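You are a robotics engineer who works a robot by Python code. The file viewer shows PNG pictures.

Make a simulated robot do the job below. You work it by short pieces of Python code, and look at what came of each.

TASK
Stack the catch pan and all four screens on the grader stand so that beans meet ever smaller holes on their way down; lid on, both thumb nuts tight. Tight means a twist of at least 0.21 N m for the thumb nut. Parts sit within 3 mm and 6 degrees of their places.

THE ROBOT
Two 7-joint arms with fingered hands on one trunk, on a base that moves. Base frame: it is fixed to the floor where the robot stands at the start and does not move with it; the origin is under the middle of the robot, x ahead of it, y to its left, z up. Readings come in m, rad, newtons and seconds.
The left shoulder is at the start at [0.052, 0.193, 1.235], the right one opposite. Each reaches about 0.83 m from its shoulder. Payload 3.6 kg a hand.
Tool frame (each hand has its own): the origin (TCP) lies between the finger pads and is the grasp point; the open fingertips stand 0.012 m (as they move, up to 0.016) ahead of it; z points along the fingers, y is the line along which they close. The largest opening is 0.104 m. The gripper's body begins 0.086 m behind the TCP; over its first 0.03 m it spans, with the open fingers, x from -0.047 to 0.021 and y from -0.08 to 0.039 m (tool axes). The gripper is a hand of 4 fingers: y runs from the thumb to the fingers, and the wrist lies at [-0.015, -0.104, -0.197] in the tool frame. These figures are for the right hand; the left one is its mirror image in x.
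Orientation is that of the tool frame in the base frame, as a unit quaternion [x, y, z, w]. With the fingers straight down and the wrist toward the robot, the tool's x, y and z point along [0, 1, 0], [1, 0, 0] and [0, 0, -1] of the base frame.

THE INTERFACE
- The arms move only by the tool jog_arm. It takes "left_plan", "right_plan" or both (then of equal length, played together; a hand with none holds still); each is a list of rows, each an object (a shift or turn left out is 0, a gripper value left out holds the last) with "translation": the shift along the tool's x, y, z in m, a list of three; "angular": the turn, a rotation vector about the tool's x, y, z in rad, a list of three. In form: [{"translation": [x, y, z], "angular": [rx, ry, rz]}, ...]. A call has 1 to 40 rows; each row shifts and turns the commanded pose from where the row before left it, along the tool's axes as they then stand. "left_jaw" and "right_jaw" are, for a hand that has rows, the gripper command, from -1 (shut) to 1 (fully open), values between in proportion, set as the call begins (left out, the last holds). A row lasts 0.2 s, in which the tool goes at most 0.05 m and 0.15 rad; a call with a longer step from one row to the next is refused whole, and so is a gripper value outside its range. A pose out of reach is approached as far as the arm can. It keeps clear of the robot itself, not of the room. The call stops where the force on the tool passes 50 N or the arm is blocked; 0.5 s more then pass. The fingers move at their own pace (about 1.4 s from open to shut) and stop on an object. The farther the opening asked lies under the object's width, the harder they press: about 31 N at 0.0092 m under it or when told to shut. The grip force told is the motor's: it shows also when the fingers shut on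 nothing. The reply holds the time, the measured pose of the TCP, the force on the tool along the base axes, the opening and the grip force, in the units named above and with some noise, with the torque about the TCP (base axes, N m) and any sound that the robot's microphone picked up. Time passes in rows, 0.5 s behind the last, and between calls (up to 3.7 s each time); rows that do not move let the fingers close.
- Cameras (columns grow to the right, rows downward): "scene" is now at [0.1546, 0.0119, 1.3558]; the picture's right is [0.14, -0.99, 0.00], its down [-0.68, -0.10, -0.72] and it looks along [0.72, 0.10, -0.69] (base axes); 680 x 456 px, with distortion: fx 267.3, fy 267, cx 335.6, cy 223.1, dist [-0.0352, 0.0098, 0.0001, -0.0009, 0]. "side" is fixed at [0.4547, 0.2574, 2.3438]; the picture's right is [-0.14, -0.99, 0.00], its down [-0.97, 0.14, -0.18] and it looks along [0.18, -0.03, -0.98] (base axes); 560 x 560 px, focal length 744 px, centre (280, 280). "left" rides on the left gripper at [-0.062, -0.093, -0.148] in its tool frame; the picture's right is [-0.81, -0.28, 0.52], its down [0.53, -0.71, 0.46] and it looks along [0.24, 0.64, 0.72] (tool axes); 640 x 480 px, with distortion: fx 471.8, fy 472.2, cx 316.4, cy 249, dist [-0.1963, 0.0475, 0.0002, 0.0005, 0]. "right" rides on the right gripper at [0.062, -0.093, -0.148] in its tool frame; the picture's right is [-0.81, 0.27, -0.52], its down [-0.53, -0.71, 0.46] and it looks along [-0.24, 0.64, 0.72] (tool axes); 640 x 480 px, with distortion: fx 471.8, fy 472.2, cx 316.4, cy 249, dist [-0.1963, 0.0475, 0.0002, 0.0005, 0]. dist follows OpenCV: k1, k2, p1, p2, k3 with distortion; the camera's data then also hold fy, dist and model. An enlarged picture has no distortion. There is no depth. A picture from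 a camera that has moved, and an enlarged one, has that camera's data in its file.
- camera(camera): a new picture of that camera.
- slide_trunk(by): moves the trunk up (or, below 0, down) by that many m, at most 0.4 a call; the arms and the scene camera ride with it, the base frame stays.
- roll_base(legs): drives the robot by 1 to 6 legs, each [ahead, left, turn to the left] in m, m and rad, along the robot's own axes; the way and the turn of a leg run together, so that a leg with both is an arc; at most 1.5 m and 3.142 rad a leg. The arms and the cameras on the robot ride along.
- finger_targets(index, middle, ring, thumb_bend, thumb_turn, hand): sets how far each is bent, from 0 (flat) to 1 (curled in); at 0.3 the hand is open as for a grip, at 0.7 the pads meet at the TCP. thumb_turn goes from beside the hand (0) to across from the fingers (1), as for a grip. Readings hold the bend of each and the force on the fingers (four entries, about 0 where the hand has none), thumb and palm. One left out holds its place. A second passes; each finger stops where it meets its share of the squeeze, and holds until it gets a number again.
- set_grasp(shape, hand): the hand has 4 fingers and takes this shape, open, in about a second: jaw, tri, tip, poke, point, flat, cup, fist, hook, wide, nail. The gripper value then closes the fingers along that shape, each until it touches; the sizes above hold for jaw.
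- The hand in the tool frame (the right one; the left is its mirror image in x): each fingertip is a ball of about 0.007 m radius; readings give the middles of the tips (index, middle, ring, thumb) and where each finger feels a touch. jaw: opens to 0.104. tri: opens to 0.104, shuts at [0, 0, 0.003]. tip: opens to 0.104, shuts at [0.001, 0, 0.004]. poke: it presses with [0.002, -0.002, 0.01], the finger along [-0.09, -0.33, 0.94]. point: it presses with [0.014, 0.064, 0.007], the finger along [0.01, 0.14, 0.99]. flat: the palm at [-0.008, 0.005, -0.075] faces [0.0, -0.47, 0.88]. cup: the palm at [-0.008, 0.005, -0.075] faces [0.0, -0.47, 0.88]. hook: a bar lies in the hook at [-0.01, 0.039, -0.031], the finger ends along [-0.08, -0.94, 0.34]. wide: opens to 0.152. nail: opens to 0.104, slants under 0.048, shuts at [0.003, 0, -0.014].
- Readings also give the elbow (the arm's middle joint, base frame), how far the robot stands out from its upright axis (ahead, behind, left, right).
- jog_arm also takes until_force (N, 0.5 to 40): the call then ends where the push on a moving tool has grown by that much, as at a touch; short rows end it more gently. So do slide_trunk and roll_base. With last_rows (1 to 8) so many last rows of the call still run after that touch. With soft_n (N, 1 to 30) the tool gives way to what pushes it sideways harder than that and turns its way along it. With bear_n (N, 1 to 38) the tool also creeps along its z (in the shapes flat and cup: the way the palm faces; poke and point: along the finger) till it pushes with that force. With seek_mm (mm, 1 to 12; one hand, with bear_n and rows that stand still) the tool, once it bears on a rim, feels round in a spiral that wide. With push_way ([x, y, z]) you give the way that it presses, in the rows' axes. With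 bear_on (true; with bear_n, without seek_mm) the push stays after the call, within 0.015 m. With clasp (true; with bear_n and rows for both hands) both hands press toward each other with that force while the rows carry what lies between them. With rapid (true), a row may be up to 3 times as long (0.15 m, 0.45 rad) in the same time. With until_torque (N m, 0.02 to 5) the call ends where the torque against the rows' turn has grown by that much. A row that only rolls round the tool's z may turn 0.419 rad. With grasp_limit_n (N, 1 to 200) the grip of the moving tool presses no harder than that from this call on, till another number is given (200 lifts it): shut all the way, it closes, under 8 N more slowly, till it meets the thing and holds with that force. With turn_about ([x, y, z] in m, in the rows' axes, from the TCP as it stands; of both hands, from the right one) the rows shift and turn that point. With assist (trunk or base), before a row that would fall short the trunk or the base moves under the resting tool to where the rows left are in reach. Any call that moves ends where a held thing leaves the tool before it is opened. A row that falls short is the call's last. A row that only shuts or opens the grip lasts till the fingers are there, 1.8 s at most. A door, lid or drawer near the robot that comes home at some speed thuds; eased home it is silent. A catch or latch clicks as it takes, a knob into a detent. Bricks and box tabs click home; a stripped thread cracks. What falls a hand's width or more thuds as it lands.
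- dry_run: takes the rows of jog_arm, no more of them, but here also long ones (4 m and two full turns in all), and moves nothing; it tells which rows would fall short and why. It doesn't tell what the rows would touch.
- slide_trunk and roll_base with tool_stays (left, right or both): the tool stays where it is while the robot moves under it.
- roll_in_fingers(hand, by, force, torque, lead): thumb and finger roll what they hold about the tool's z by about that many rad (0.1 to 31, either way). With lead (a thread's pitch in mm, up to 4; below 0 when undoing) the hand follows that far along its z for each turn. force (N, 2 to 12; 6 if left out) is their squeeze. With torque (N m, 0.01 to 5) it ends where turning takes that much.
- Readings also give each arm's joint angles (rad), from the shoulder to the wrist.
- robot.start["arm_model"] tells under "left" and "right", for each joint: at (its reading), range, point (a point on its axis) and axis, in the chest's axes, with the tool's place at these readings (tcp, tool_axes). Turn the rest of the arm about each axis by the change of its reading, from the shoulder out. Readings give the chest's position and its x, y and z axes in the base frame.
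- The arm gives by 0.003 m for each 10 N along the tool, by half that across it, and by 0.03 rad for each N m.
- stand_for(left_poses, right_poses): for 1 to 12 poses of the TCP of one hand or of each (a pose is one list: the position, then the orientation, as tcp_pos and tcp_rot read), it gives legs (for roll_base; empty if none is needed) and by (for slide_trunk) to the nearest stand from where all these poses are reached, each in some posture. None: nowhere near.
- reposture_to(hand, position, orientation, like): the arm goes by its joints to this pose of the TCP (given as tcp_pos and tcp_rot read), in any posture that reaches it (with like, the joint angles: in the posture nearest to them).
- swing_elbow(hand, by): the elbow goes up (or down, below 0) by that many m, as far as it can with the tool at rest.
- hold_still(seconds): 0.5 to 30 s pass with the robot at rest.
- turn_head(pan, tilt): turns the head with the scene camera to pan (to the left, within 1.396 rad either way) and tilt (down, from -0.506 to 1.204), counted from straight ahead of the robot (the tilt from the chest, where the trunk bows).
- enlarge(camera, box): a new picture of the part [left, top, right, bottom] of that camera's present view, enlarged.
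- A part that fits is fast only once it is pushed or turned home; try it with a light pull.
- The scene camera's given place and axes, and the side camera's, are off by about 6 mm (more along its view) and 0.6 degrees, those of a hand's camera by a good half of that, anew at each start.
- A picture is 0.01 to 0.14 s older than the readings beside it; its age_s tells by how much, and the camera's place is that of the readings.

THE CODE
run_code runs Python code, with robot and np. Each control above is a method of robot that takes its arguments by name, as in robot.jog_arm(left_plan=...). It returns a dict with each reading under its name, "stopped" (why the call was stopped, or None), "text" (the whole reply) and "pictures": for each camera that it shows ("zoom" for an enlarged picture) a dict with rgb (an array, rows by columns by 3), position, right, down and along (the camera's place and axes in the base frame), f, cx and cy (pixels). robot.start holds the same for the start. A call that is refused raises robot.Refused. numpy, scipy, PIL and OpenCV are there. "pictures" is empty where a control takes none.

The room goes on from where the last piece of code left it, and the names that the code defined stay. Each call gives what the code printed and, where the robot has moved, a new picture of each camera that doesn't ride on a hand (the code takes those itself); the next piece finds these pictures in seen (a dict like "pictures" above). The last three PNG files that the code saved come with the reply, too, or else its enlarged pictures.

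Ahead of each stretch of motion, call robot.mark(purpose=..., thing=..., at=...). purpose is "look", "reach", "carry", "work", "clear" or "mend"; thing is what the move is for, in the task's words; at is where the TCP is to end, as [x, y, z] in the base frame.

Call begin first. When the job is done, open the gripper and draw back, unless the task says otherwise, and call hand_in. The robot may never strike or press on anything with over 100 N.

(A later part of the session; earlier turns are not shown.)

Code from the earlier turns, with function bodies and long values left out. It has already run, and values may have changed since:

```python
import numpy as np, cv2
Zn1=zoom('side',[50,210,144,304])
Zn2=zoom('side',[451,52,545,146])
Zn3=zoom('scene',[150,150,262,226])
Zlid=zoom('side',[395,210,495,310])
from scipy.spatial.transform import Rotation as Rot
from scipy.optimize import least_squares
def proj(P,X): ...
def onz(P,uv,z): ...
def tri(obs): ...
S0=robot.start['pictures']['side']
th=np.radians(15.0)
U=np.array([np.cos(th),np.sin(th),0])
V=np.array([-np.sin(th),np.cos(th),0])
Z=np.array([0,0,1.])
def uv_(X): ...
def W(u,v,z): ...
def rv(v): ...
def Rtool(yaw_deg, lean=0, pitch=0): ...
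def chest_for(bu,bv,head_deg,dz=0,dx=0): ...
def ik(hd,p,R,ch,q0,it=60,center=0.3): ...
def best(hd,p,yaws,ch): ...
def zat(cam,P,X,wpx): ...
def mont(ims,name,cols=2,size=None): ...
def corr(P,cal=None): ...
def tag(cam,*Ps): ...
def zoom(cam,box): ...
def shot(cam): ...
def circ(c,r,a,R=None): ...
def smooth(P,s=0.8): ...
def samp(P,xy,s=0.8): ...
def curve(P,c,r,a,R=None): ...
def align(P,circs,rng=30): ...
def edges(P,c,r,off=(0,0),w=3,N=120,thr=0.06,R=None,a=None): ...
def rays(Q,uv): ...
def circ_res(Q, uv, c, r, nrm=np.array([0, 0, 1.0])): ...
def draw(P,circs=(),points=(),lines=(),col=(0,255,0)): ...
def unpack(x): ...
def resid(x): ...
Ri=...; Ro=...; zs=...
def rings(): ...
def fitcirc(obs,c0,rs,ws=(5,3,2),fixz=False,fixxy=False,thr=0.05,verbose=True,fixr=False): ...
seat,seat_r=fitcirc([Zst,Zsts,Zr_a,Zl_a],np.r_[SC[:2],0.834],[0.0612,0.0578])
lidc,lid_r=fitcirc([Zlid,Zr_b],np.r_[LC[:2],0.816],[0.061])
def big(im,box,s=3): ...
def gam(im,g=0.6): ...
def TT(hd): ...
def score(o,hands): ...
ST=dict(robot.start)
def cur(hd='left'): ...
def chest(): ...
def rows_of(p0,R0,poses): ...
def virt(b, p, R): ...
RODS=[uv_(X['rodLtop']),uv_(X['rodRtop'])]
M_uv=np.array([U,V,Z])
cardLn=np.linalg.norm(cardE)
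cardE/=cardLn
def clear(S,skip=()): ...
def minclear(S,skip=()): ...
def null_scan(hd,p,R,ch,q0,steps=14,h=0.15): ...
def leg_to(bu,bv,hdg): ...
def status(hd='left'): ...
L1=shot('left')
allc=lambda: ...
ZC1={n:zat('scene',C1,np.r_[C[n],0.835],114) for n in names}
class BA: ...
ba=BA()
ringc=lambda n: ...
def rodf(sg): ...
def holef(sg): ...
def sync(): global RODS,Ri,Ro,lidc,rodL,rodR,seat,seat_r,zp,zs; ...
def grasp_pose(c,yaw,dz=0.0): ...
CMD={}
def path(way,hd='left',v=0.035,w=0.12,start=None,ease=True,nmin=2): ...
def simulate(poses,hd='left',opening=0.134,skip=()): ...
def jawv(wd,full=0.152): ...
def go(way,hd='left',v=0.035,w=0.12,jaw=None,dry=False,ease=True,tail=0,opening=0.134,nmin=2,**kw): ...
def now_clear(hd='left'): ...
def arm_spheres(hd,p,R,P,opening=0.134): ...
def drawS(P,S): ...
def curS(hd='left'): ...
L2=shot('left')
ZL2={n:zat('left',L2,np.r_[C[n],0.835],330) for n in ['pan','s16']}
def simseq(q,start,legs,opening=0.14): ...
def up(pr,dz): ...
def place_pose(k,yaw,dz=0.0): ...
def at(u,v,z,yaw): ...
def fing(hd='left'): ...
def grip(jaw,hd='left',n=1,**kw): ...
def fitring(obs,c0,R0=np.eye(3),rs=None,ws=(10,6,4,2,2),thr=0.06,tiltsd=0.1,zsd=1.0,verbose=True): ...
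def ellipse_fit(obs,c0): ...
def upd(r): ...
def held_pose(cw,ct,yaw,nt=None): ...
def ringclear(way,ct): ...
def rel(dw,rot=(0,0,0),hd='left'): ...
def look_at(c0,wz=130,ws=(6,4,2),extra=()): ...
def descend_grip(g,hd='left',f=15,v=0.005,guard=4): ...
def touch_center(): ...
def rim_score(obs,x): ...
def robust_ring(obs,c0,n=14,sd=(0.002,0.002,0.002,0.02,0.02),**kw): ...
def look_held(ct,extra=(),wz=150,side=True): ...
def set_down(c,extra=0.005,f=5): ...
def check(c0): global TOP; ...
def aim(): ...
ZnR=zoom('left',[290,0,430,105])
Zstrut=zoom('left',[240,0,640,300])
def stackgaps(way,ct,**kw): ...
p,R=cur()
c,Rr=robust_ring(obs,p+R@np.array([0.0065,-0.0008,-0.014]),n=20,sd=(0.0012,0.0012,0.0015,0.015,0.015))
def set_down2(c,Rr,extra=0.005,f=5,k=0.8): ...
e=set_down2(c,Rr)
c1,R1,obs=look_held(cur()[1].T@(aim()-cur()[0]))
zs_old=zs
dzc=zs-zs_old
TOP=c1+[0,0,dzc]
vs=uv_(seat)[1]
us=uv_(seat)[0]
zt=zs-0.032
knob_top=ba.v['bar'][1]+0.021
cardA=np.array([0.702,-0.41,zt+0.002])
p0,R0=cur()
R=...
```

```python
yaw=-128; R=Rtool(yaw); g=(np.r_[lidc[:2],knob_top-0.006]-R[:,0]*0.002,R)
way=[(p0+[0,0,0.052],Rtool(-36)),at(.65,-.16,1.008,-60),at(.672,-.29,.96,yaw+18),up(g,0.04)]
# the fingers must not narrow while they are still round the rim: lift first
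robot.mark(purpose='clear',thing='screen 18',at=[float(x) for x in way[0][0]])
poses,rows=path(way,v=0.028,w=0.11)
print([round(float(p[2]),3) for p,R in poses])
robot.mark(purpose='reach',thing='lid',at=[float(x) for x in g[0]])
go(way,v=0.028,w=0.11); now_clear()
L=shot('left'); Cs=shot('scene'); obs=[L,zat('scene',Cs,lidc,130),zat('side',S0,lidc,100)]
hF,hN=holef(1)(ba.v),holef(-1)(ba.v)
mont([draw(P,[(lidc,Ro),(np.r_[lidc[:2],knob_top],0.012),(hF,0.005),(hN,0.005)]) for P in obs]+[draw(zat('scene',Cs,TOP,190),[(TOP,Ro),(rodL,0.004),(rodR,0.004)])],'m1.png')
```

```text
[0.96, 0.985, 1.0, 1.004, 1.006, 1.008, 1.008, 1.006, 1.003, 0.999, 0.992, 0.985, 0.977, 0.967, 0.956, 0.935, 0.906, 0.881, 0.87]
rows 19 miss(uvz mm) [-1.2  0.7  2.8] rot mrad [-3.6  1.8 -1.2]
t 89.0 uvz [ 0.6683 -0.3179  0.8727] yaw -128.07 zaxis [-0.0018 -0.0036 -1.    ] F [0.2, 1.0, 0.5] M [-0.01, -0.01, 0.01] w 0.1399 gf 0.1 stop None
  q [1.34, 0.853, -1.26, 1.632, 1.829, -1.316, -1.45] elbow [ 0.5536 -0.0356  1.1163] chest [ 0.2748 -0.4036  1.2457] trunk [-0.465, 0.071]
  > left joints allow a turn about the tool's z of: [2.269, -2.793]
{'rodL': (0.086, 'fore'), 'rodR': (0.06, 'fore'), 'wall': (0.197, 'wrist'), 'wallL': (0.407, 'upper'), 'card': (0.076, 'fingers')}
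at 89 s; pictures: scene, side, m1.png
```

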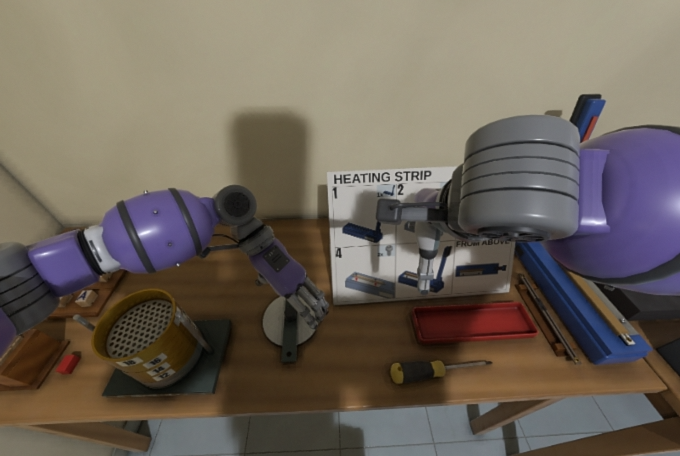

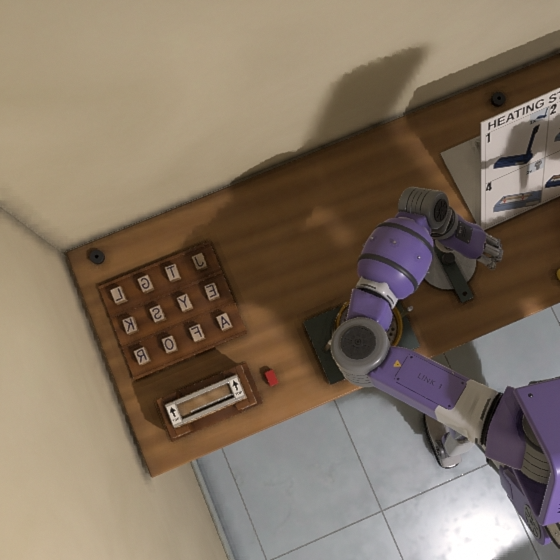

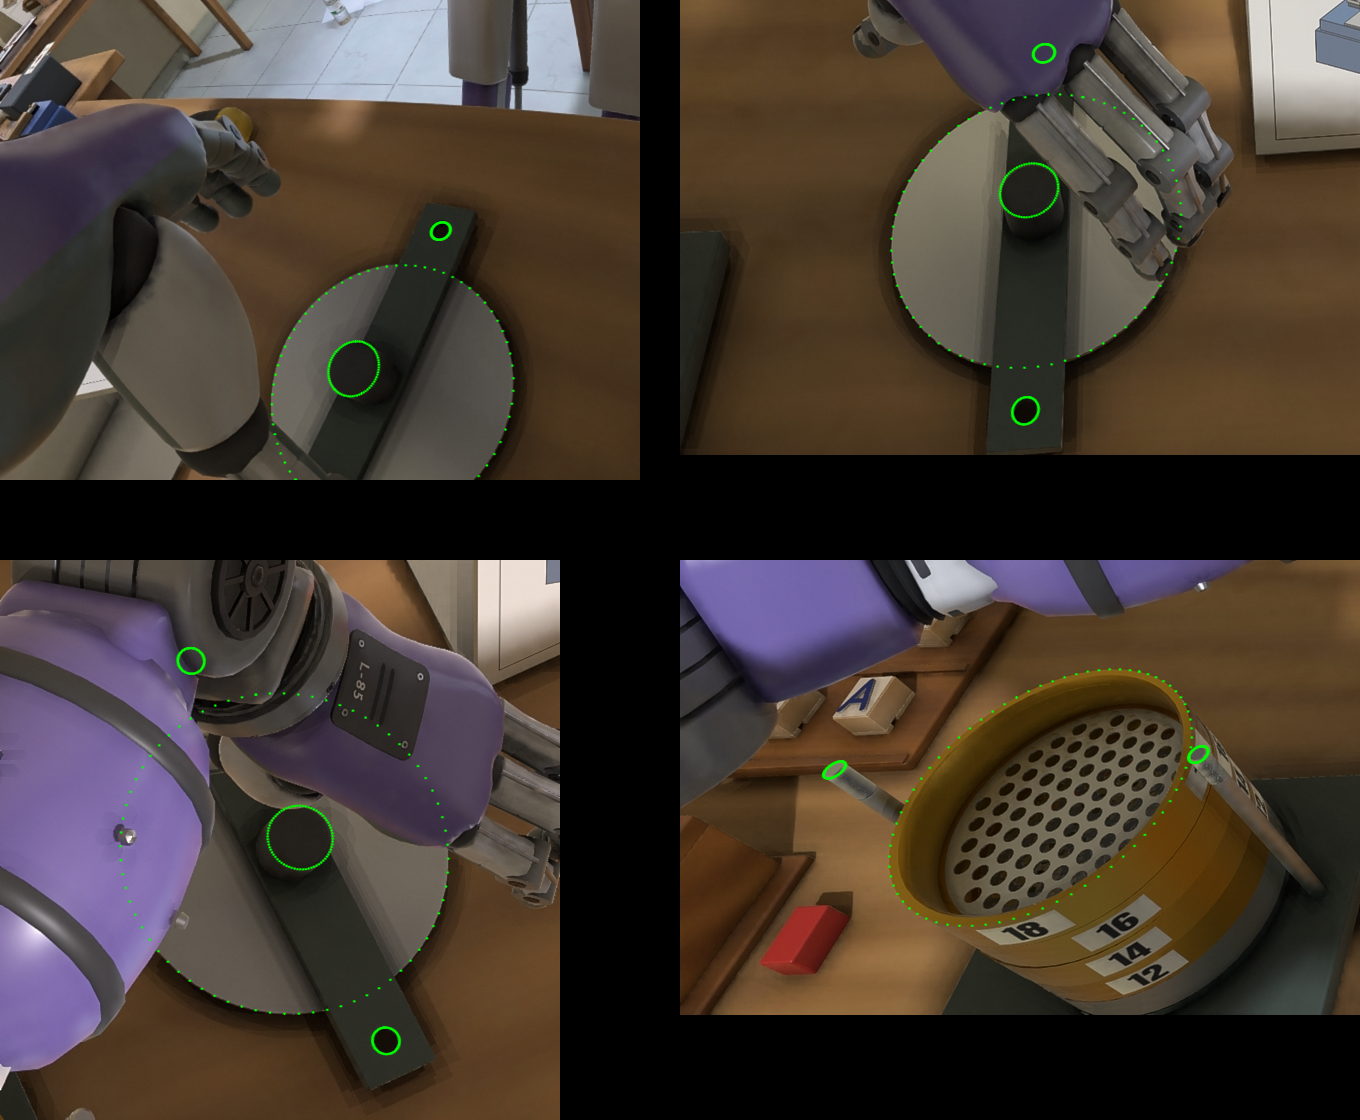

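```python
print(ba.circle(L,lambda v:v['lid'],['Ro'],rng=5)); ba.solve(its=5,redo=2); sync()
R=Rtool(yaw); g=(np.r_[lidc[:2],knob_top-0.006]-R[:,0]*0.002,R)
CMD['left']=None; p0,R0=cur()
r=go([(np.r_[g[0][:2],p0[2]-0.01],g[1]),g],v=0.005,ease=False,until_force=4,jaw=jawv(0.045)); fing()
if not r['stopped']: grip(-1,grasp_limit_n=20,n=2)
L=shot('left'); Cs=shot('scene'); obs=[L,zat('scene',Cs,lidc,130),zat('side',S0,lidc,100)]
mont([draw(P,[(lidc,Ro),(hF,0.005),(hN,0.005)]) for P in obs],'m1.png')
```

```text
[ 0. -2.]
cost 444.9940054384989 last step 1.782493527325333e-05
cost 442.78139475862633 last step 4.6559544891611475e-06
side [ 0.0031 -0.0038  0.0034  0.0014  0.0019  0.0034]
scene [ 0.0016  0.0018 -0.0095 -0.0008  0.004  -0.012 ]
left [ 0.0016  0.0034  0.0105 -0.0024 -0.0061  0.0008]
right [-0.0004 -0.0005  0.0012 -0.0017  0.0007 -0.0057]
s18 [0.9263 0.0106 0.8333] [0.0004 0.0004]
s12 [ 0.9122 -0.1698  0.8333] [0.0004 0.0004]
s16 [ 0.9124 -0.3248  0.8333] [0.0004 0.0004]
s14 [ 0.7527 -0.0189  0.8333] [0.0004 0.0004]
pan [ 0.7563 -0.1635  0.8333] [0.0003 0.0003]
seat [ 0.5968 -0.0903  0.8273] [0.0003 0.0003 0.0005] lid [ 0.671  -0.3198  0.8092] 0.06152698107141547 0.05806681273586574 rods [array([ 0.5967, -0.0102,  0.981 ]), array([ 0.597 , -0.1703,  0.981 ])] 90.09355837603646 bar 2.0118286780630257 0.8149842543723871
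rows 9 miss(uvz mm) [-0.2 -1.1 -1.1] rot mrad [ 6.3 -5.4  2.7]
t 91.3 uvz [ 0.6692 -0.3197  0.8288] yaw -127.84 zaxis [ 0.0054  0.0063 -1.    ] F [0.0, -0.4, 0.5] M [-0.01, 0.01, 0.02] w 0.0451 gf 0.0 stop None
  q [1.274, 0.81, -1.278, 1.553, 1.777, -1.262, -1.513] elbow [ 0.5477 -0.0428  1.1012] chest [ 0.2748 -0.4036  1.2457] trunk [-0.465, 0.071]
  > left joints allow a turn about the tool's z of: [2.269, -2.967]
{'left_bend': [0.53, 0.53, 0.53, 0.53, 1.0], 'left_finger forces': [0.0, 0.2, 0.1, 0.1, 0.0, 0.1], 'left_fingertips': [[-0.0055, 0.0285, 0.0039], [0.0109, 0.0295, 0.0044], [0.0272, 0.0292, -0.0001], [-0.0007, -0.0305, 0.0029]]}
t 93.7 uvz [ 0.6681 -0.3192  0.8279] yaw -127.84 zaxis [ 0.0045  0.0045 -1.    ] F [-0.1, 0.2, 0.3] M [-0.05, 0.01, -0.04] w 0.0158 gf 14.2 stop None
  q [1.274, 0.808, -1.278, 1.548, 1.777, -1.262, -1.515] elbow [ 0.5465 -0.0461  1.0991] chest [ 0.2747 -0.4035  1.2457] trunk [-0.465, 0.071]
{'left_bend': [0.65, 0.65, 0.69, 0.62, 1.0], 'left_finger forces': [8.2, 4.1, 0.1, 0.0, 11.4, 0.0], 'left_fingertips': [[-0.0061, 0.0149, 0.0033], [0.0121, 0.0138, 0.0021], [0.0276, 0.0089, -0.0003], [-0.0002, -0.0174, 0.0036]], 'left_touch': [[-0.0042, 0.0097, 0.0038], [0.0093, 0.0092, 0.004], None, [0.0003, -0.0124, 0.0026]]}
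  > left joints allow a turn about the tool's z of: [2.269, -2.967]
at 94 s; pictures: scene, side, m1.png
```

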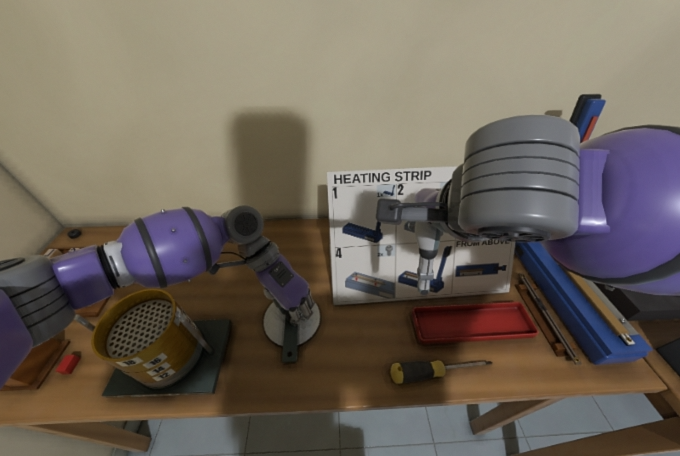

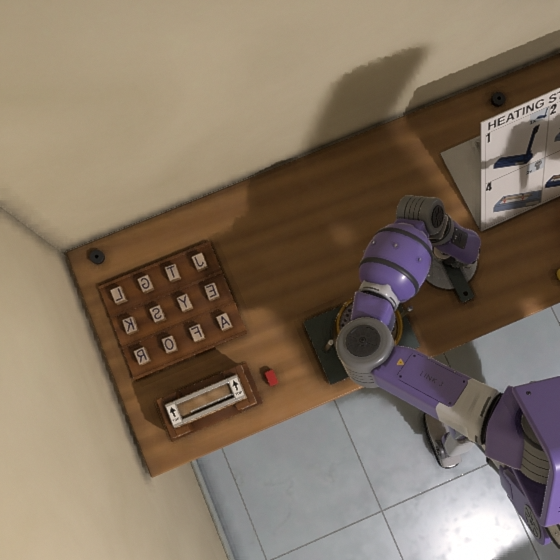

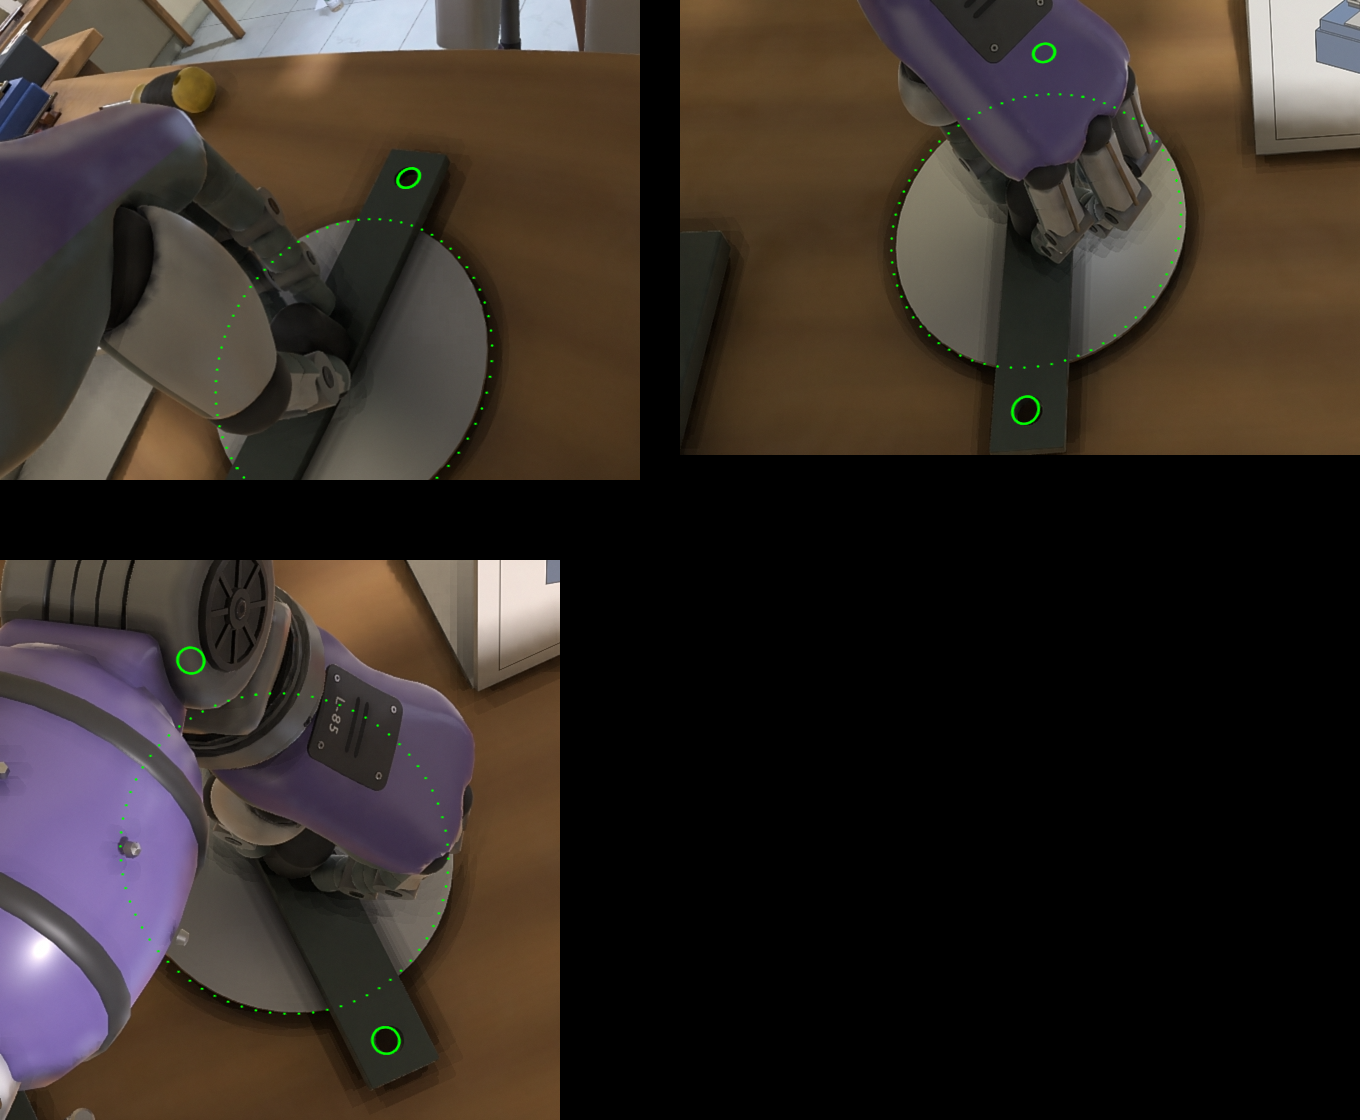

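```python
def seg(a,b,n):
    a,b=np.array(a,float),np.array(b,float); t=np.linspace(0.04,0.96,n)[:,None]; return a+t*(b-a),np.tile((b-a)/np.linalg.norm(b-a),(n,1))
def arc(c,r,a):
    return np.array(c)+r*np.c_[np.cos(a),np.sin(a),0*a],np.c_[-np.sin(a),np.cos(a),0*a]
HB=ba.v['bar'][1]-lidc[2]; RS=ba.v['rod'][2]
def lid_model(hl=0.092,hw=0.0135,rh=0.005):
    a=np.linspace(0,2*np.pi,140,endpoint=False); a=a[np.abs(np.sin(a))>0.3]; ah=np.linspace(0,2*np.pi,36,endpoint=False)
    parts=[arc([0,0,0],Ro,a)]+[arc([s*RS,0,HB],rh,ah) for s in(1,-1)]
    for s in (1,-1):
        parts+=[seg([s*hl,-hw,HB],[s*hl,hw,HB],10)]+[seg([s*0.03,t*hw,HB],[s*hl,t*hw,HB],20) for t in(1,-1)]
    return np.vstack([p[0] for p in parts]),np.vstack([p[1] for p in parts])
def model_edges(P,Xw,Tw,w,thr):
    Q=corr(P); p=proj(Q,Xw); t=proj(Q,Xw+1e-4*Tw)-p; t/=np.linalg.norm(t,axis=1)[:,None]; n=np.c_[t[:,1],-t[:,0]]
    s=np.arange(-w-0.5,w+0.51,0.25); xy=p[:,None]+s[None,:,None]*n[:,None]
    g=np.linalg.norm(samp(P,xy+0.5*n[:,None])-samp(P,xy-0.5*n[:,None]),axis=-1); k=g.argmax(1); e=xy[np.arange(len(p)),k]; H,Wd=P['rgb'].shape[:2]
    ok=(k>0)&(k<len(s)-1)&(g.max(1)>thr)&(e[:,0]>3)&(e[:,1]>3)&(e[:,0]<Wd-4)&(e[:,1]<H-4)
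    mpp=((Xw-Q['position'])@Q['along'])/Q['f']
    return Q,ok,e,n,mpp
def fit_model(obs,mf,c0,R0,par=(),ws=(6,4,2.5,1.5),thr=0.04,rsd=(0.1,0.1,0.1),tsd=0.01):
    x=np.r_[c0,0,0,0,par]
    def world(x):
        Xm,Tm=mf(*x[6:]); R=rv(x[3:6])@R0; return x[:3]+Xm@R.T,Tm@R.T
    for w in ws:
        E=[model_edges(P,*world(x),w,thr) for P in obs]; sc=max(0.00025,w*0.00012)
        def f(x):
            Xw=world(x)[0]; r=np.concatenate([(((proj(Q,Xw)-e)*n).sum(1)*m)[ok] for Q,ok,e,n,m in E])/sc
            return np.r_[0.4*np.sign(r)*np.sqrt(np.log1p(r*r)),x[3:6]/rsd,(x[:3]-c0)/tsd]
        x=least_squares(f,x,x_scale=[0.001]*3+[0.01]*3+[0.001]*len(par)).x
    Xw,Tw=world(x); score=0
    for P in obs:
        Q,ok,e,n,m=model_edges(P,Xw,Tw,1.0,thr); score+=ok.sum()
    return x[:3],rv(x[3:6])@R0,x[6:],score
def fit_multi(obs,mf,c0,R0,n=8,sd=(0.0015,0.0015,0.0015,0.015,0.015,0.015),**kw):
    rng=np.random.default_rng(1); out=[]
    for k in range(n):
        d=rng.normal(size=6)*sd*(k>0); out.append(fit_model(obs,mf,c0+d[:3],rv(d[3:])@R0,**kw))
    out.sort(key=lambda o:-o[3])
    for c,R,_,s in out[:3]: print(s,uv_(c),'n',uv_(R[:,2]),'dir %.2f'%np.degrees(np.arctan2(R[:,0]@V,R[:,0]@U)))
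    return out[0][:2]
def drawM(P,Xw,pts_=(),circs=()):
    im=draw(P,circs,pts_,col=(255,255,0))
    for x in proj(corr(P),Xw):
        if np.abs(x).max()<4000: cv2.circle(im,(int(round(x[0]*16)),int(round(x[1]*16))),9,(0,255,0),-1,cv2.LINE_AA,4)
    return im
Rl0=rv([0,0,ba.v['bar'][0]])
cl,Rl,par,s=fit_model([Zlid,ZC1['lid'],ZL2['lid']],lid_model,lidc,Rl0,par=(0.092,0.0135,0.005)); print(uv_(cl),par,s)
LM=lambda:lid_model(*par)
cl,Rl=fit_multi(obs,LM,lidc,Rl0,n=5)
p0,R0=cur(); CMD['left']=None; lt=R0.T@(cl-p0); Rlt=R0.T@Rl; print('lid in tool',lt)
def lid_pose(c,dirdeg):
    R=rv([0,0,th+np.radians(dirdeg)])@Rlt.T; return np.array(c)-R@lt,R
zh=rodL[2]+0.006; roddir=np.degrees(ba.v['rod'][0]-th)
hov=lid_pose(np.r_[seat[:2],zh],roddir)
way=[(p0+[0,0,0.04],R0),lid_pose(W(.68,-.30,.95),12),lid_pose(W(.675,-.215,1.003),48),lid_pose(W(.615,-.11,1.003),84),hov]
go(way,v=0.025,w=0.1,dry=True,opening=0.03)
def lidclear(way,**kw):
    gx,gy=np.meshgrid(np.linspace(-0.092,0.092,25),np.linspace(-0.014,0.014,5)); Pm=np.vstack([np.c_[gx.ravel(),gy.ravel(),0*gx.ravel()]]+[arc([0,0,-0.008],r,np.linspace(0,6.28,40))[0] for r in(0.0615,0.05,0.035,0.02)])
    out=[]
    for p,R in path(way,**kw)[0]:
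        c=((p+R@lt)+Pm@(R@Rlt).T)@M_uv.T
        d=min((np.hypot(np.hypot(c[:,0]-rd[0],c[:,1]-rd[1]),np.maximum(c[:,2]-rd[2],0))-0.004).min() for rd in RODS)
        d2=np.hypot(np.maximum(np.hypot(c[:,0]-us,c[:,1]-vs)-Ro,0),np.maximum(c[:,2]-TOP[2],0)).min()
        t=np.clip((c-cardA)@cardE,0,cardLn); q=cardA+t[:,None]*cardE; q[:,1]=np.clip(c[:,1],-0.84,-0.408)
        out.append(int(1000*min(d,d2,np.linalg.norm(c-q,axis=1).min())))
    print(out)
lidclear(way,v=0.025,w=0.1)
mont([drawM(P,cl+LM()[0]@Rl.T) for P in obs],'m1.png')
```

```text
[ 0.6708 -0.3198  0.8096] [0.0939 0.0139 0.0052] 685
450 [ 0.6707 -0.3218  0.8091] n [-0.0046  0.0006  1.    ] dir 1.77
448 [ 0.6707 -0.3218  0.8091] n [-0.0044  0.0004  1.    ] dir 1.76
447 [ 0.6708 -0.3218  0.8091] n [-0.0047  0.0011  1.    ] dir 1.77
lid in tool [0.0037 0.0006 0.0188]
22 rows; every row is in reach
sim: err 0.0000 margin 0.16 clear (0.037036215395539696, 'rodR', 'fore', array([ 0.6681, -0.3192,  0.8364])) elbow end [0.2765 0.0822 1.3177]
[30, 34, 41, 51, 61, 72, 82, 80, 70, 59, 48, 38, 30, 22, 14, 10, 10, 10, 11, 10, 7, 2]
at 94 s; pictures: scene, side, m1.png
```

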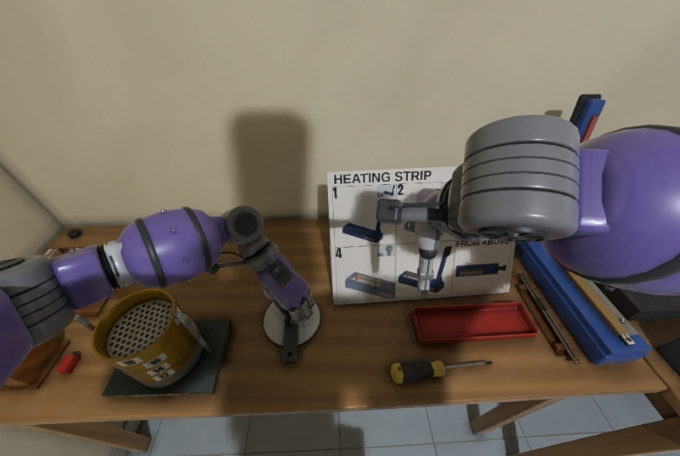

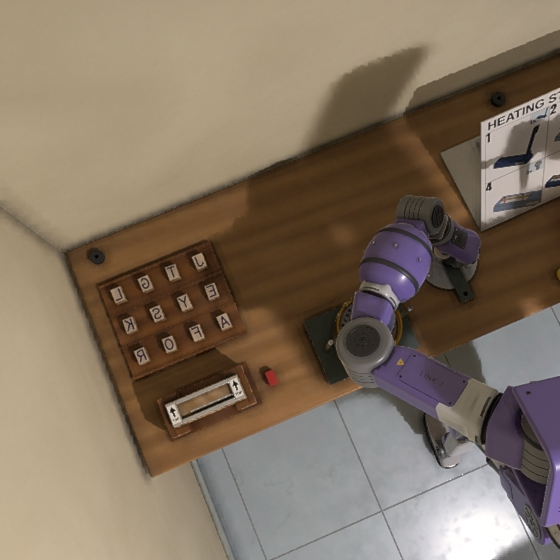

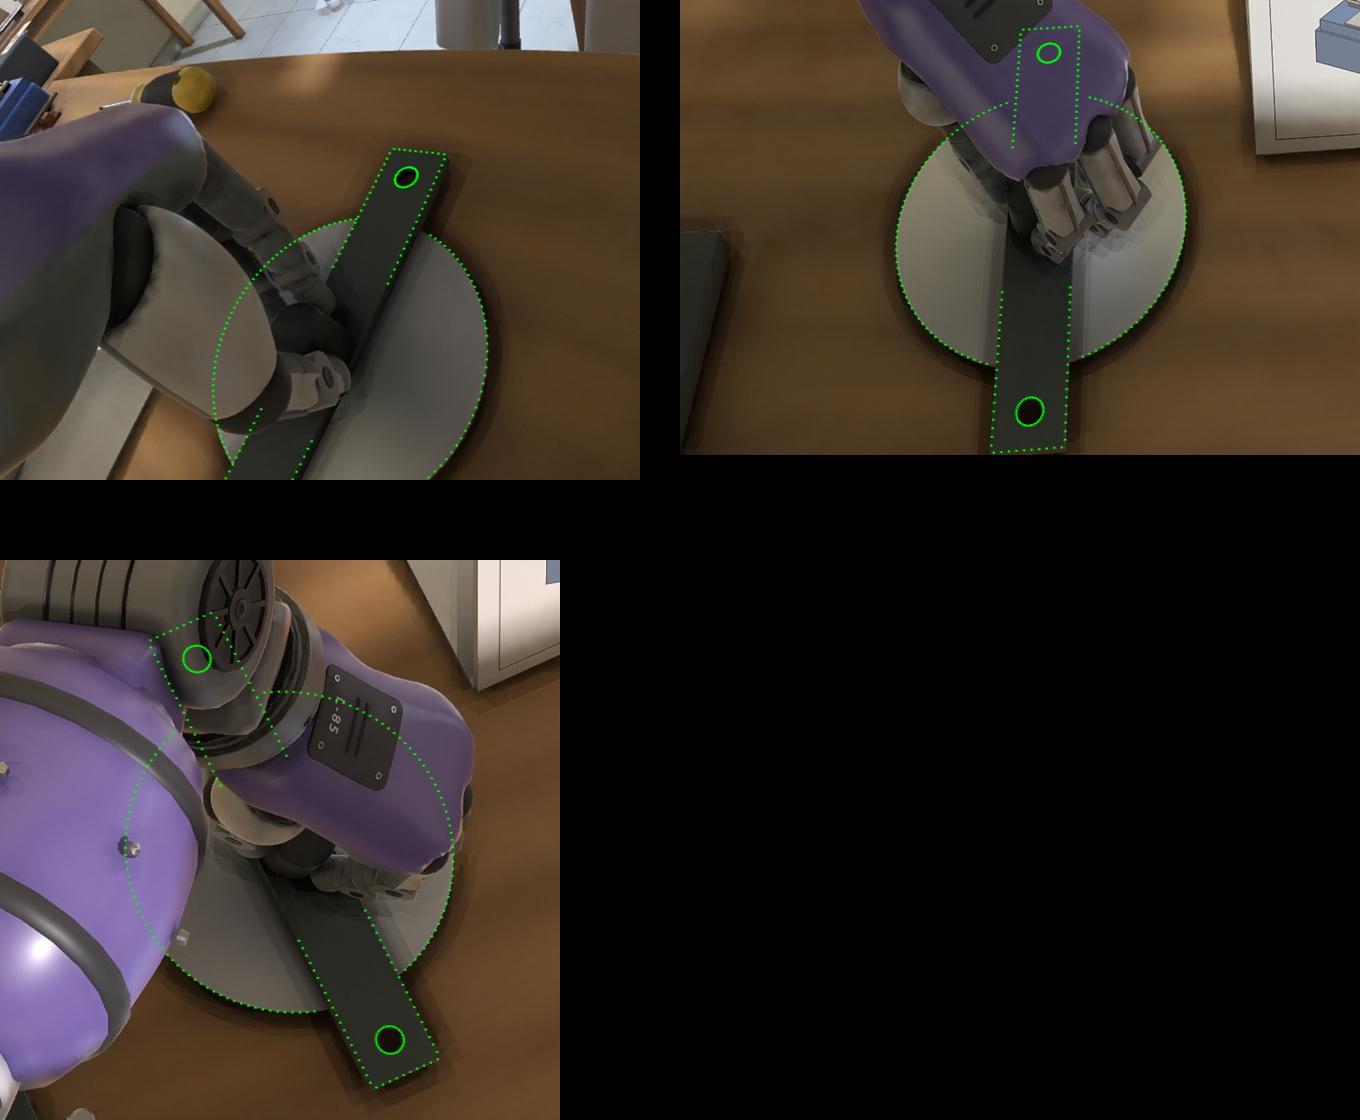

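```python
hov=lid_pose(np.r_[seat[:2],rodL[2]+0.010],roddir)
way=[(p0+[0,0,0.04],R0),lid_pose(W(.68,-.30,.955),12),lid_pose(W(.675,-.215,1.01),48),lid_pose(W(.615,-.11,1.009),84),hov]
lidclear(way,v=0.025,w=0.1)
robot.mark(purpose='carry',thing='lid',at=[float(x) for x in lid_pose(np.r_[seat[:2],TOP[2]+0.002],roddir)[0]])
go(way,v=0.025,w=0.1); fing()
def look_lid():
    p,R=cur(); c0=p+R@lt; L=shot('left'); Cs=shot('scene'); obs=[L,zat('scene',Cs,c0,220),zat('side',S0,c0,120),zat('left',L,rodR,200)]
    cl,Rl=fit_multi(obs,LM,c0,R@Rlt,n=8)
    print('in tool',R.T@(cl-p))
    for nm,s,rd in(('L',1,rodL),('R',-1,rodR)): print('hole',nm,'- rod mm',(uv_(cl+Rl@[s*RS,0,0]-rd)*1000).round(1))
    mont([drawM(P,cl+LM()[0]@Rl.T,[rodL,rodR]) for P in obs],'m1.png'); return cl,Rl,obs
cl,Rl,obs=look_lid()
```

```text
[30, 34, 41, 51, 62, 73, 83, 81, 71, 60, 50, 41, 33, 26, 20, 17, 17, 16, 17, 16, 12, 6]
rows 22 miss(uvz mm) [1.8 2.  0.6] rot mrad [-0.7 -3.2 -6.8]
t 98.6 uvz [ 0.5959 -0.0908  1.0104] yaw -39.91 zaxis [-0.0019 -0.0006 -1.    ] F [0.5, 0.3, -2.4] M [-0.02, -0.03, 0.0] w 0.0151 gf 19.8 stop None
  q [1.393, 2.063, -1.353, 2.337, 1.812, -0.59, -0.382] elbow [0.2741 0.0815 1.3098] chest [ 0.2733 -0.4033  1.2473] trunk [-0.465, 0.071]
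  > left joints allow a turn about the tool's z of: [3.316, -0.175]
{'left_bend': [0.66, 0.65, 0.69, 0.62, 1.0], 'left_finger forces': [9.2, 7.9, 0.0, 0.0, 15.5, 0.0], 'left_fingertips': [[-0.0068, 0.0123, 0.004], [0.0107, 0.0144, 0.0046], [0.0276, 0.0089, -0.0003], [0.0005, -0.0155, 0.0017]], 'left_touch': [[-0.0035, 0.0091, 0.004], [0.0088, 0.0097, 0.0041], None, [0.0012, -0.0114, 0.0024]]}
628 [ 0.5979 -0.0905  0.9909] n [ 0.0159 -0.0176  0.9997] dir 89.33
628 [ 0.5979 -0.0905  0.9909] n [ 0.0157 -0.0178  0.9997] dir 89.32
627 [ 0.5979 -0.0905  0.9909] n [ 0.0159 -0.0176  0.9997] dir 89.32
in tool [0.0016 0.0013 0.0195]
hole L - rod mm [ 2.1 -0.2 11.3]
hole R - rod mm [-0.  -0.2  8.5]
at 99 s; pictures: scene, side, m1.png
```

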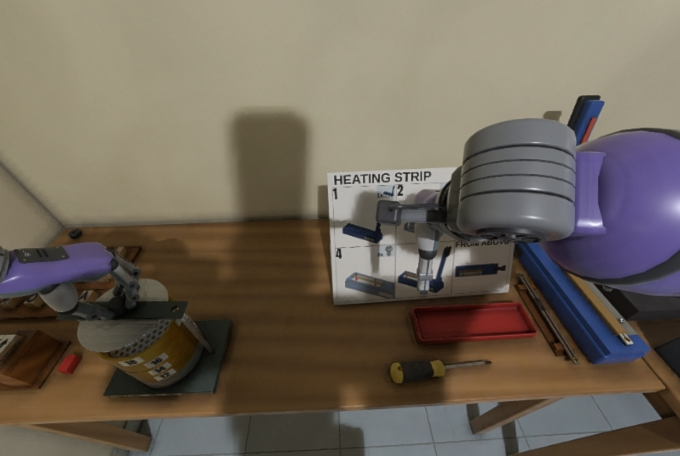

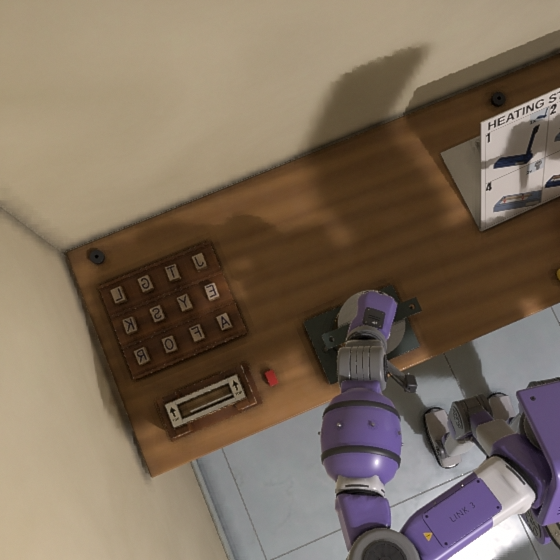

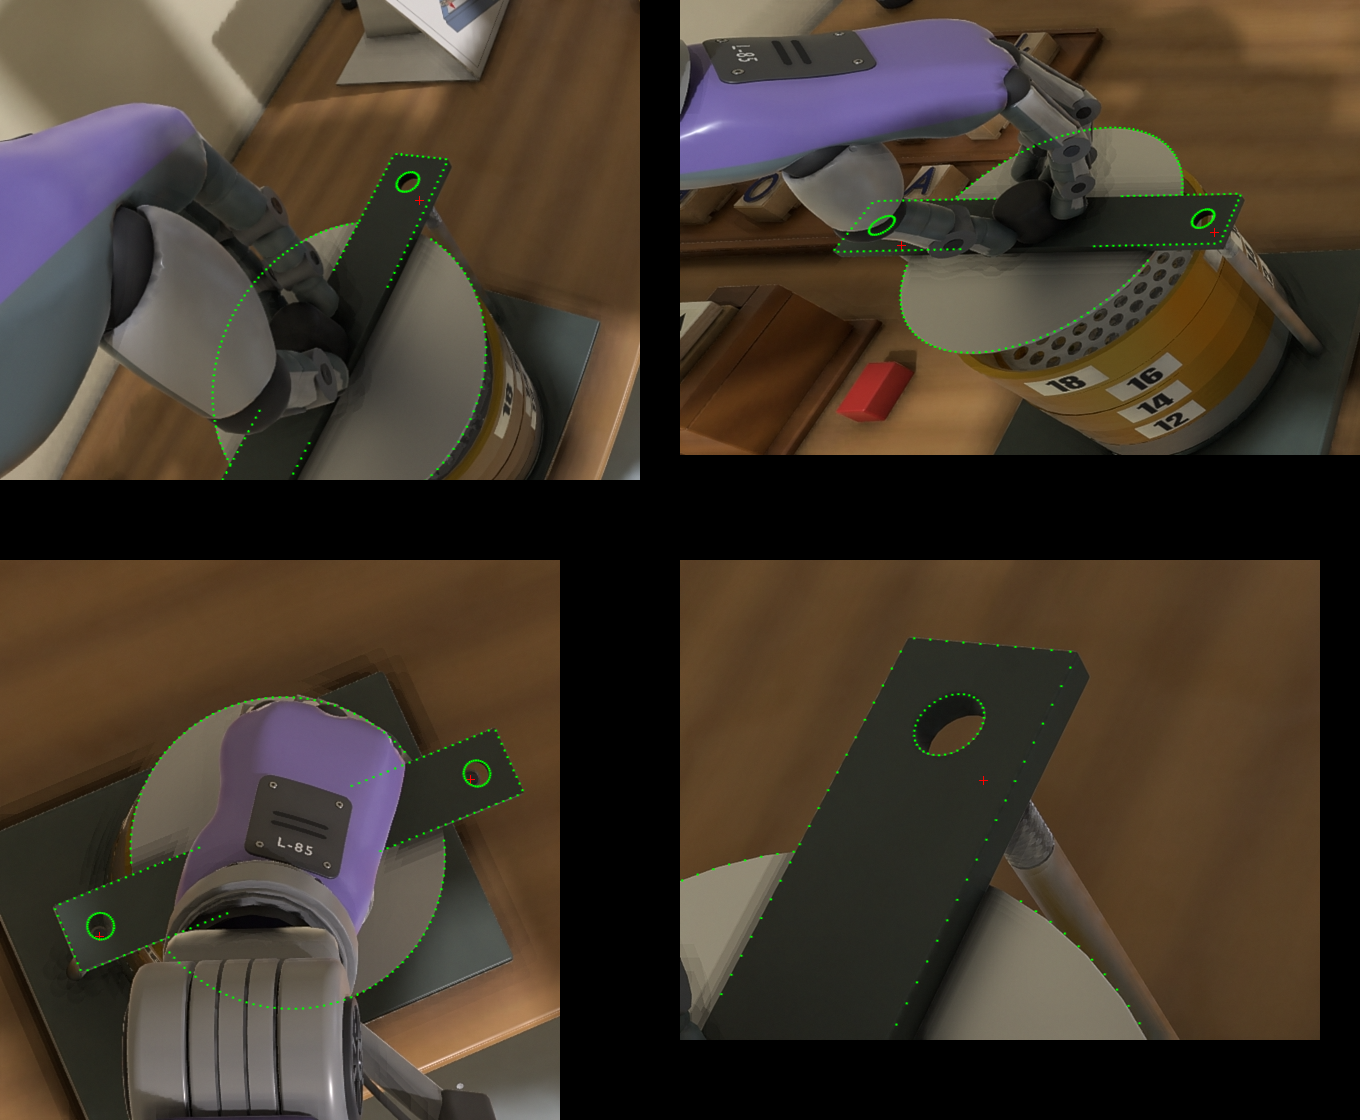

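```python
p,R=cur(); Rgoal=rv([0,0,th+np.radians(roddir)]); rot=Rot.from_matrix(Rgoal@Rl.T).as_rotvec()
c2=p+rv(rot)@(cl-p); d=np.r_[seat[:2],TOP[2]+0.002]-c2; z0=p[2]; print(uv_(rot),uv_(d))
way=[rel([d[0],d[1],-0.003],rot),rel([d[0],d[1],-0.006],rot),rel([d[0],d[1],d[2]-0.005],rot)]
r=go(way,v=0.003,w=0.012,ease=False,until_force=5); print('sank %.1f of %.1f'%((z0-cur()[0][2])*1000,-d[2]*1000)); fing()
lt=R.T@(cl-p); Rlt=R.T@Rl
cl,Rl,obs=look_lid(); print('disc above top rim mm',(cl[2]-TOP[2])*1000)
```

```text
[-0.0175 -0.016   0.0133] [-0.0013  0.0005 -0.0316]
rows 14 miss(uvz mm) [3.  1.3 4.7] rot mrad [-0.9  2.9 -3.9]
t 102.1 uvz [ 0.5957 -0.091   0.978 ] yaw -38.98 zaxis [ 0.0081 -0.0184 -0.9998] F [-0.4, -0.3, -1.6] M [-0.01, 0.01, -0.01] w 0.0149 gf 20.0 stop stopped in row 14 (left hand): the force on the tool changed by as much as was asked; the commanded pose now lies on the row's line, as far along as the tool got
  q [1.351, 2.032, -1.449, 2.321, 1.74, -0.463, -0.375] elbow [0.2813 0.0867 1.3039] chest [ 0.2731 -0.4033  1.2473] trunk [-0.467, 0.069]
  > left joints allow a turn about the tool's z of: [3.316, 0.0]
  > stopped in row 14 (left hand): the force on the tool changed by as much as was asked; the commanded pose now lies on the row's line, as far along as the tool got
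sank 32.4 of 31.6
{'left_bend': [0.67, 0.65, 0.69, 0.63, 1.0], 'left_finger forces': [9.8, 8.2, 0.0, 0.0, 15.5, 0.1], 'left_fingertips': [[-0.0074, 0.0118, 0.0028], [0.0109, 0.0141, 0.0027], [0.0276, 0.0089, -0.0003], [-0.0001, -0.0158, 0.0028]], 'left_touch': [[-0.0036, 0.0094, 0.0047], [0.0094, 0.0096, 0.0023], None, [0.0014, -0.0108, 0.0027]]}
588 [ 0.5971 -0.0899  0.9589] n [-0.0109 -0.008   0.9999] dir 90.78
587 [ 0.5971 -0.0899  0.9589] n [-0.0114 -0.0078  0.9999] dir 90.79
587 [ 0.5971 -0.0899  0.9589] n [-0.0117 -0.0079  0.9999] dir 90.79
in tool [0.0018 0.     0.0191]
hole L - rod mm [ -0.7   0.3 -21.5]
hole R - rod mm [  1.2   0.3 -22.7]
disc above top rim mm 1.57686775815713
at 102 s; pictures: scene, side, m1.png
```

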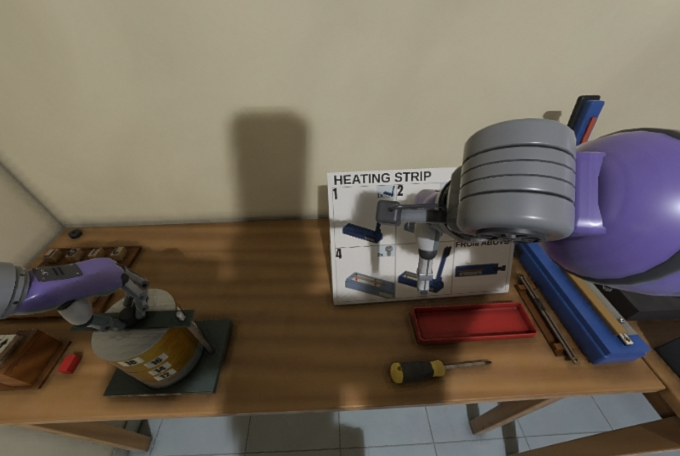

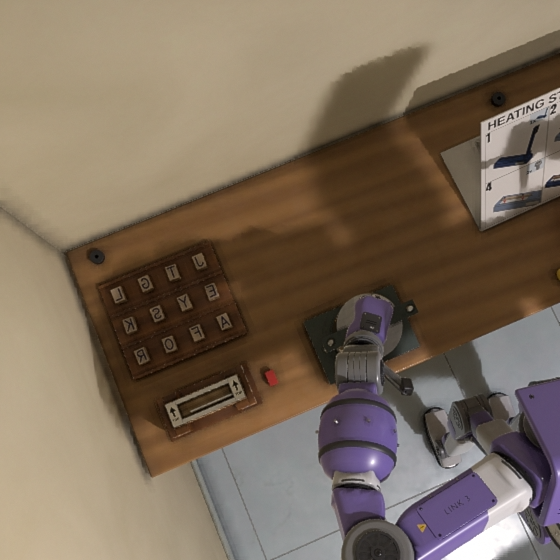

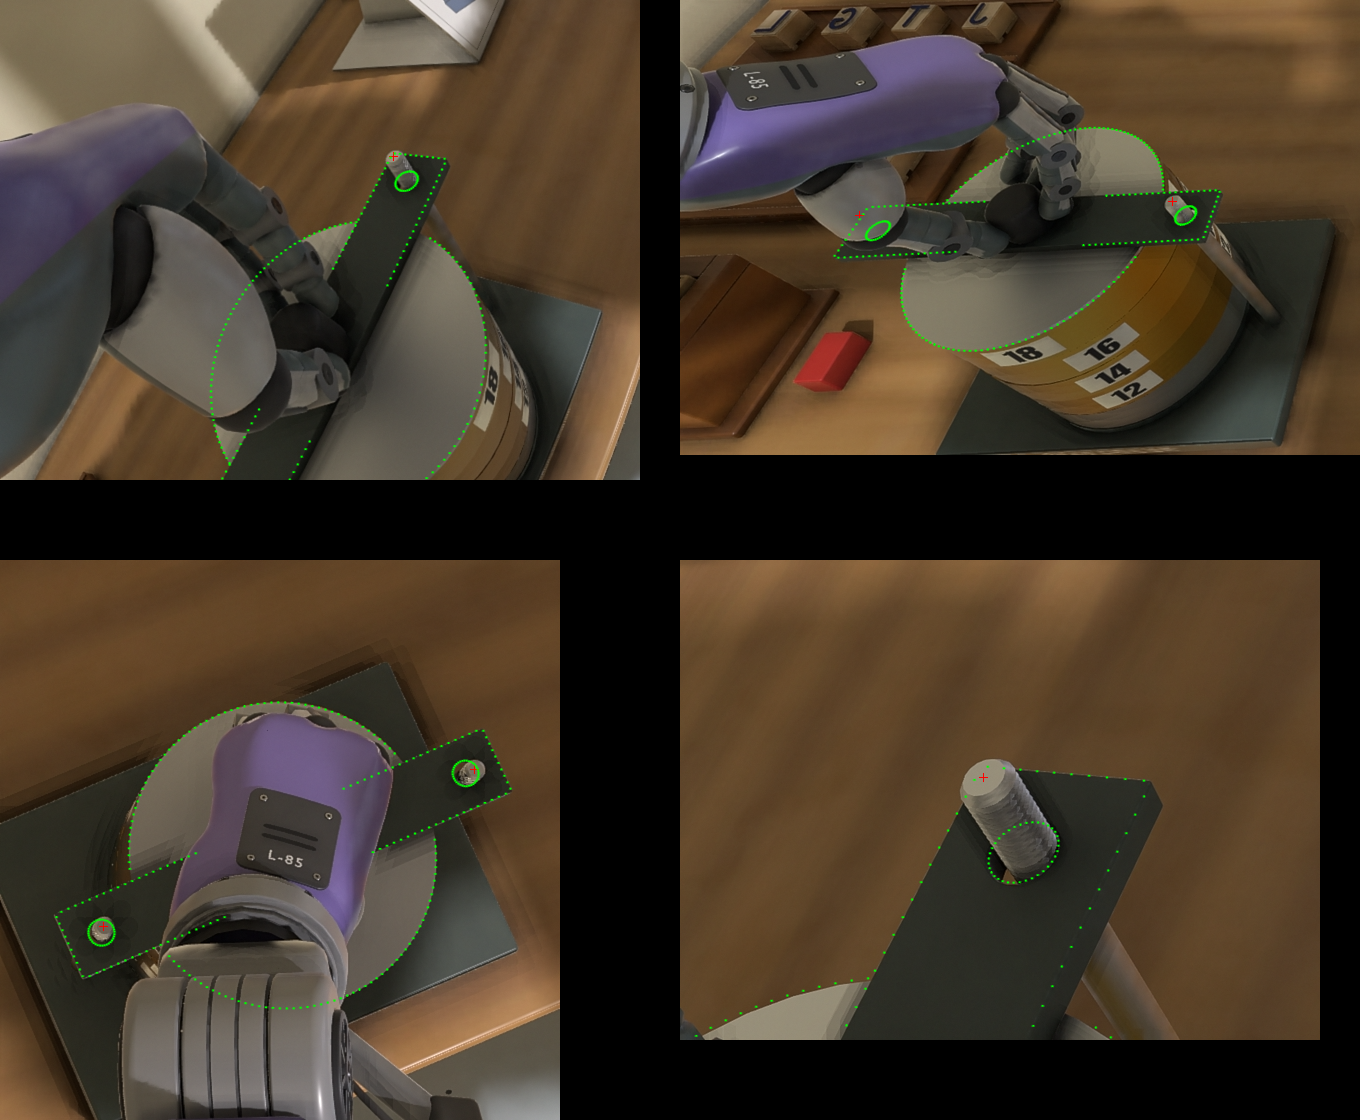

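```python
Zp=zoom('left',[300,0,520,165]); Lp=shot('left')
mont([gam(Zp['rgb'],0.75),gam(Zstrut['rgb'],0.75),gam(L2['rgb'],0.75),gam(L1['rgb'],0.75)],'m1.png')
print(uv_(onz(corr(Zstrut),(297,164),zt+0.003)),uv_(onz(corr(Zstrut),(639,66),zt+0.003)),uv_(onz(corr(Zstrut),(260,343),zt+0.003)))
nR=tri([(corr(ZnR),(283,78.5)),(corr(Zn2),(286,274))]); print(uv_(nR[0]),nR[1])
nL=tri([(corr(Zn1),(277.5,276.5)),(corr(Zn3),(302,222))]); print(uv_(nL[0]),nL[1])
print('table edge',[uv_(onz(corr(ZnR),p,zt)) for p in((165,0),(33,479))],'wall?',[uv_(onz(corr(ZnR),p,zt)) for p in((152,0),(18,479))])
```

```text
[ 0.8837 -0.492   0.8043] [ 0.7758 -0.493   0.8043] [ 0.8907 -0.4082  0.8043]
[ 0.9535 -0.5768  0.8153] [0.0003 0.0003]
[0.9621 0.3551 0.8157] [0.0007 0.0007]
table edge [array([ 1.0005, -0.6448,  0.8013]), array([ 0.9994, -0.5128,  0.8013])] wall? [array([ 1.0042, -0.6469,  0.8013]), array([ 1.0031, -0.514 ,  0.8013])]
at 102 s; pictures: m1.png
```

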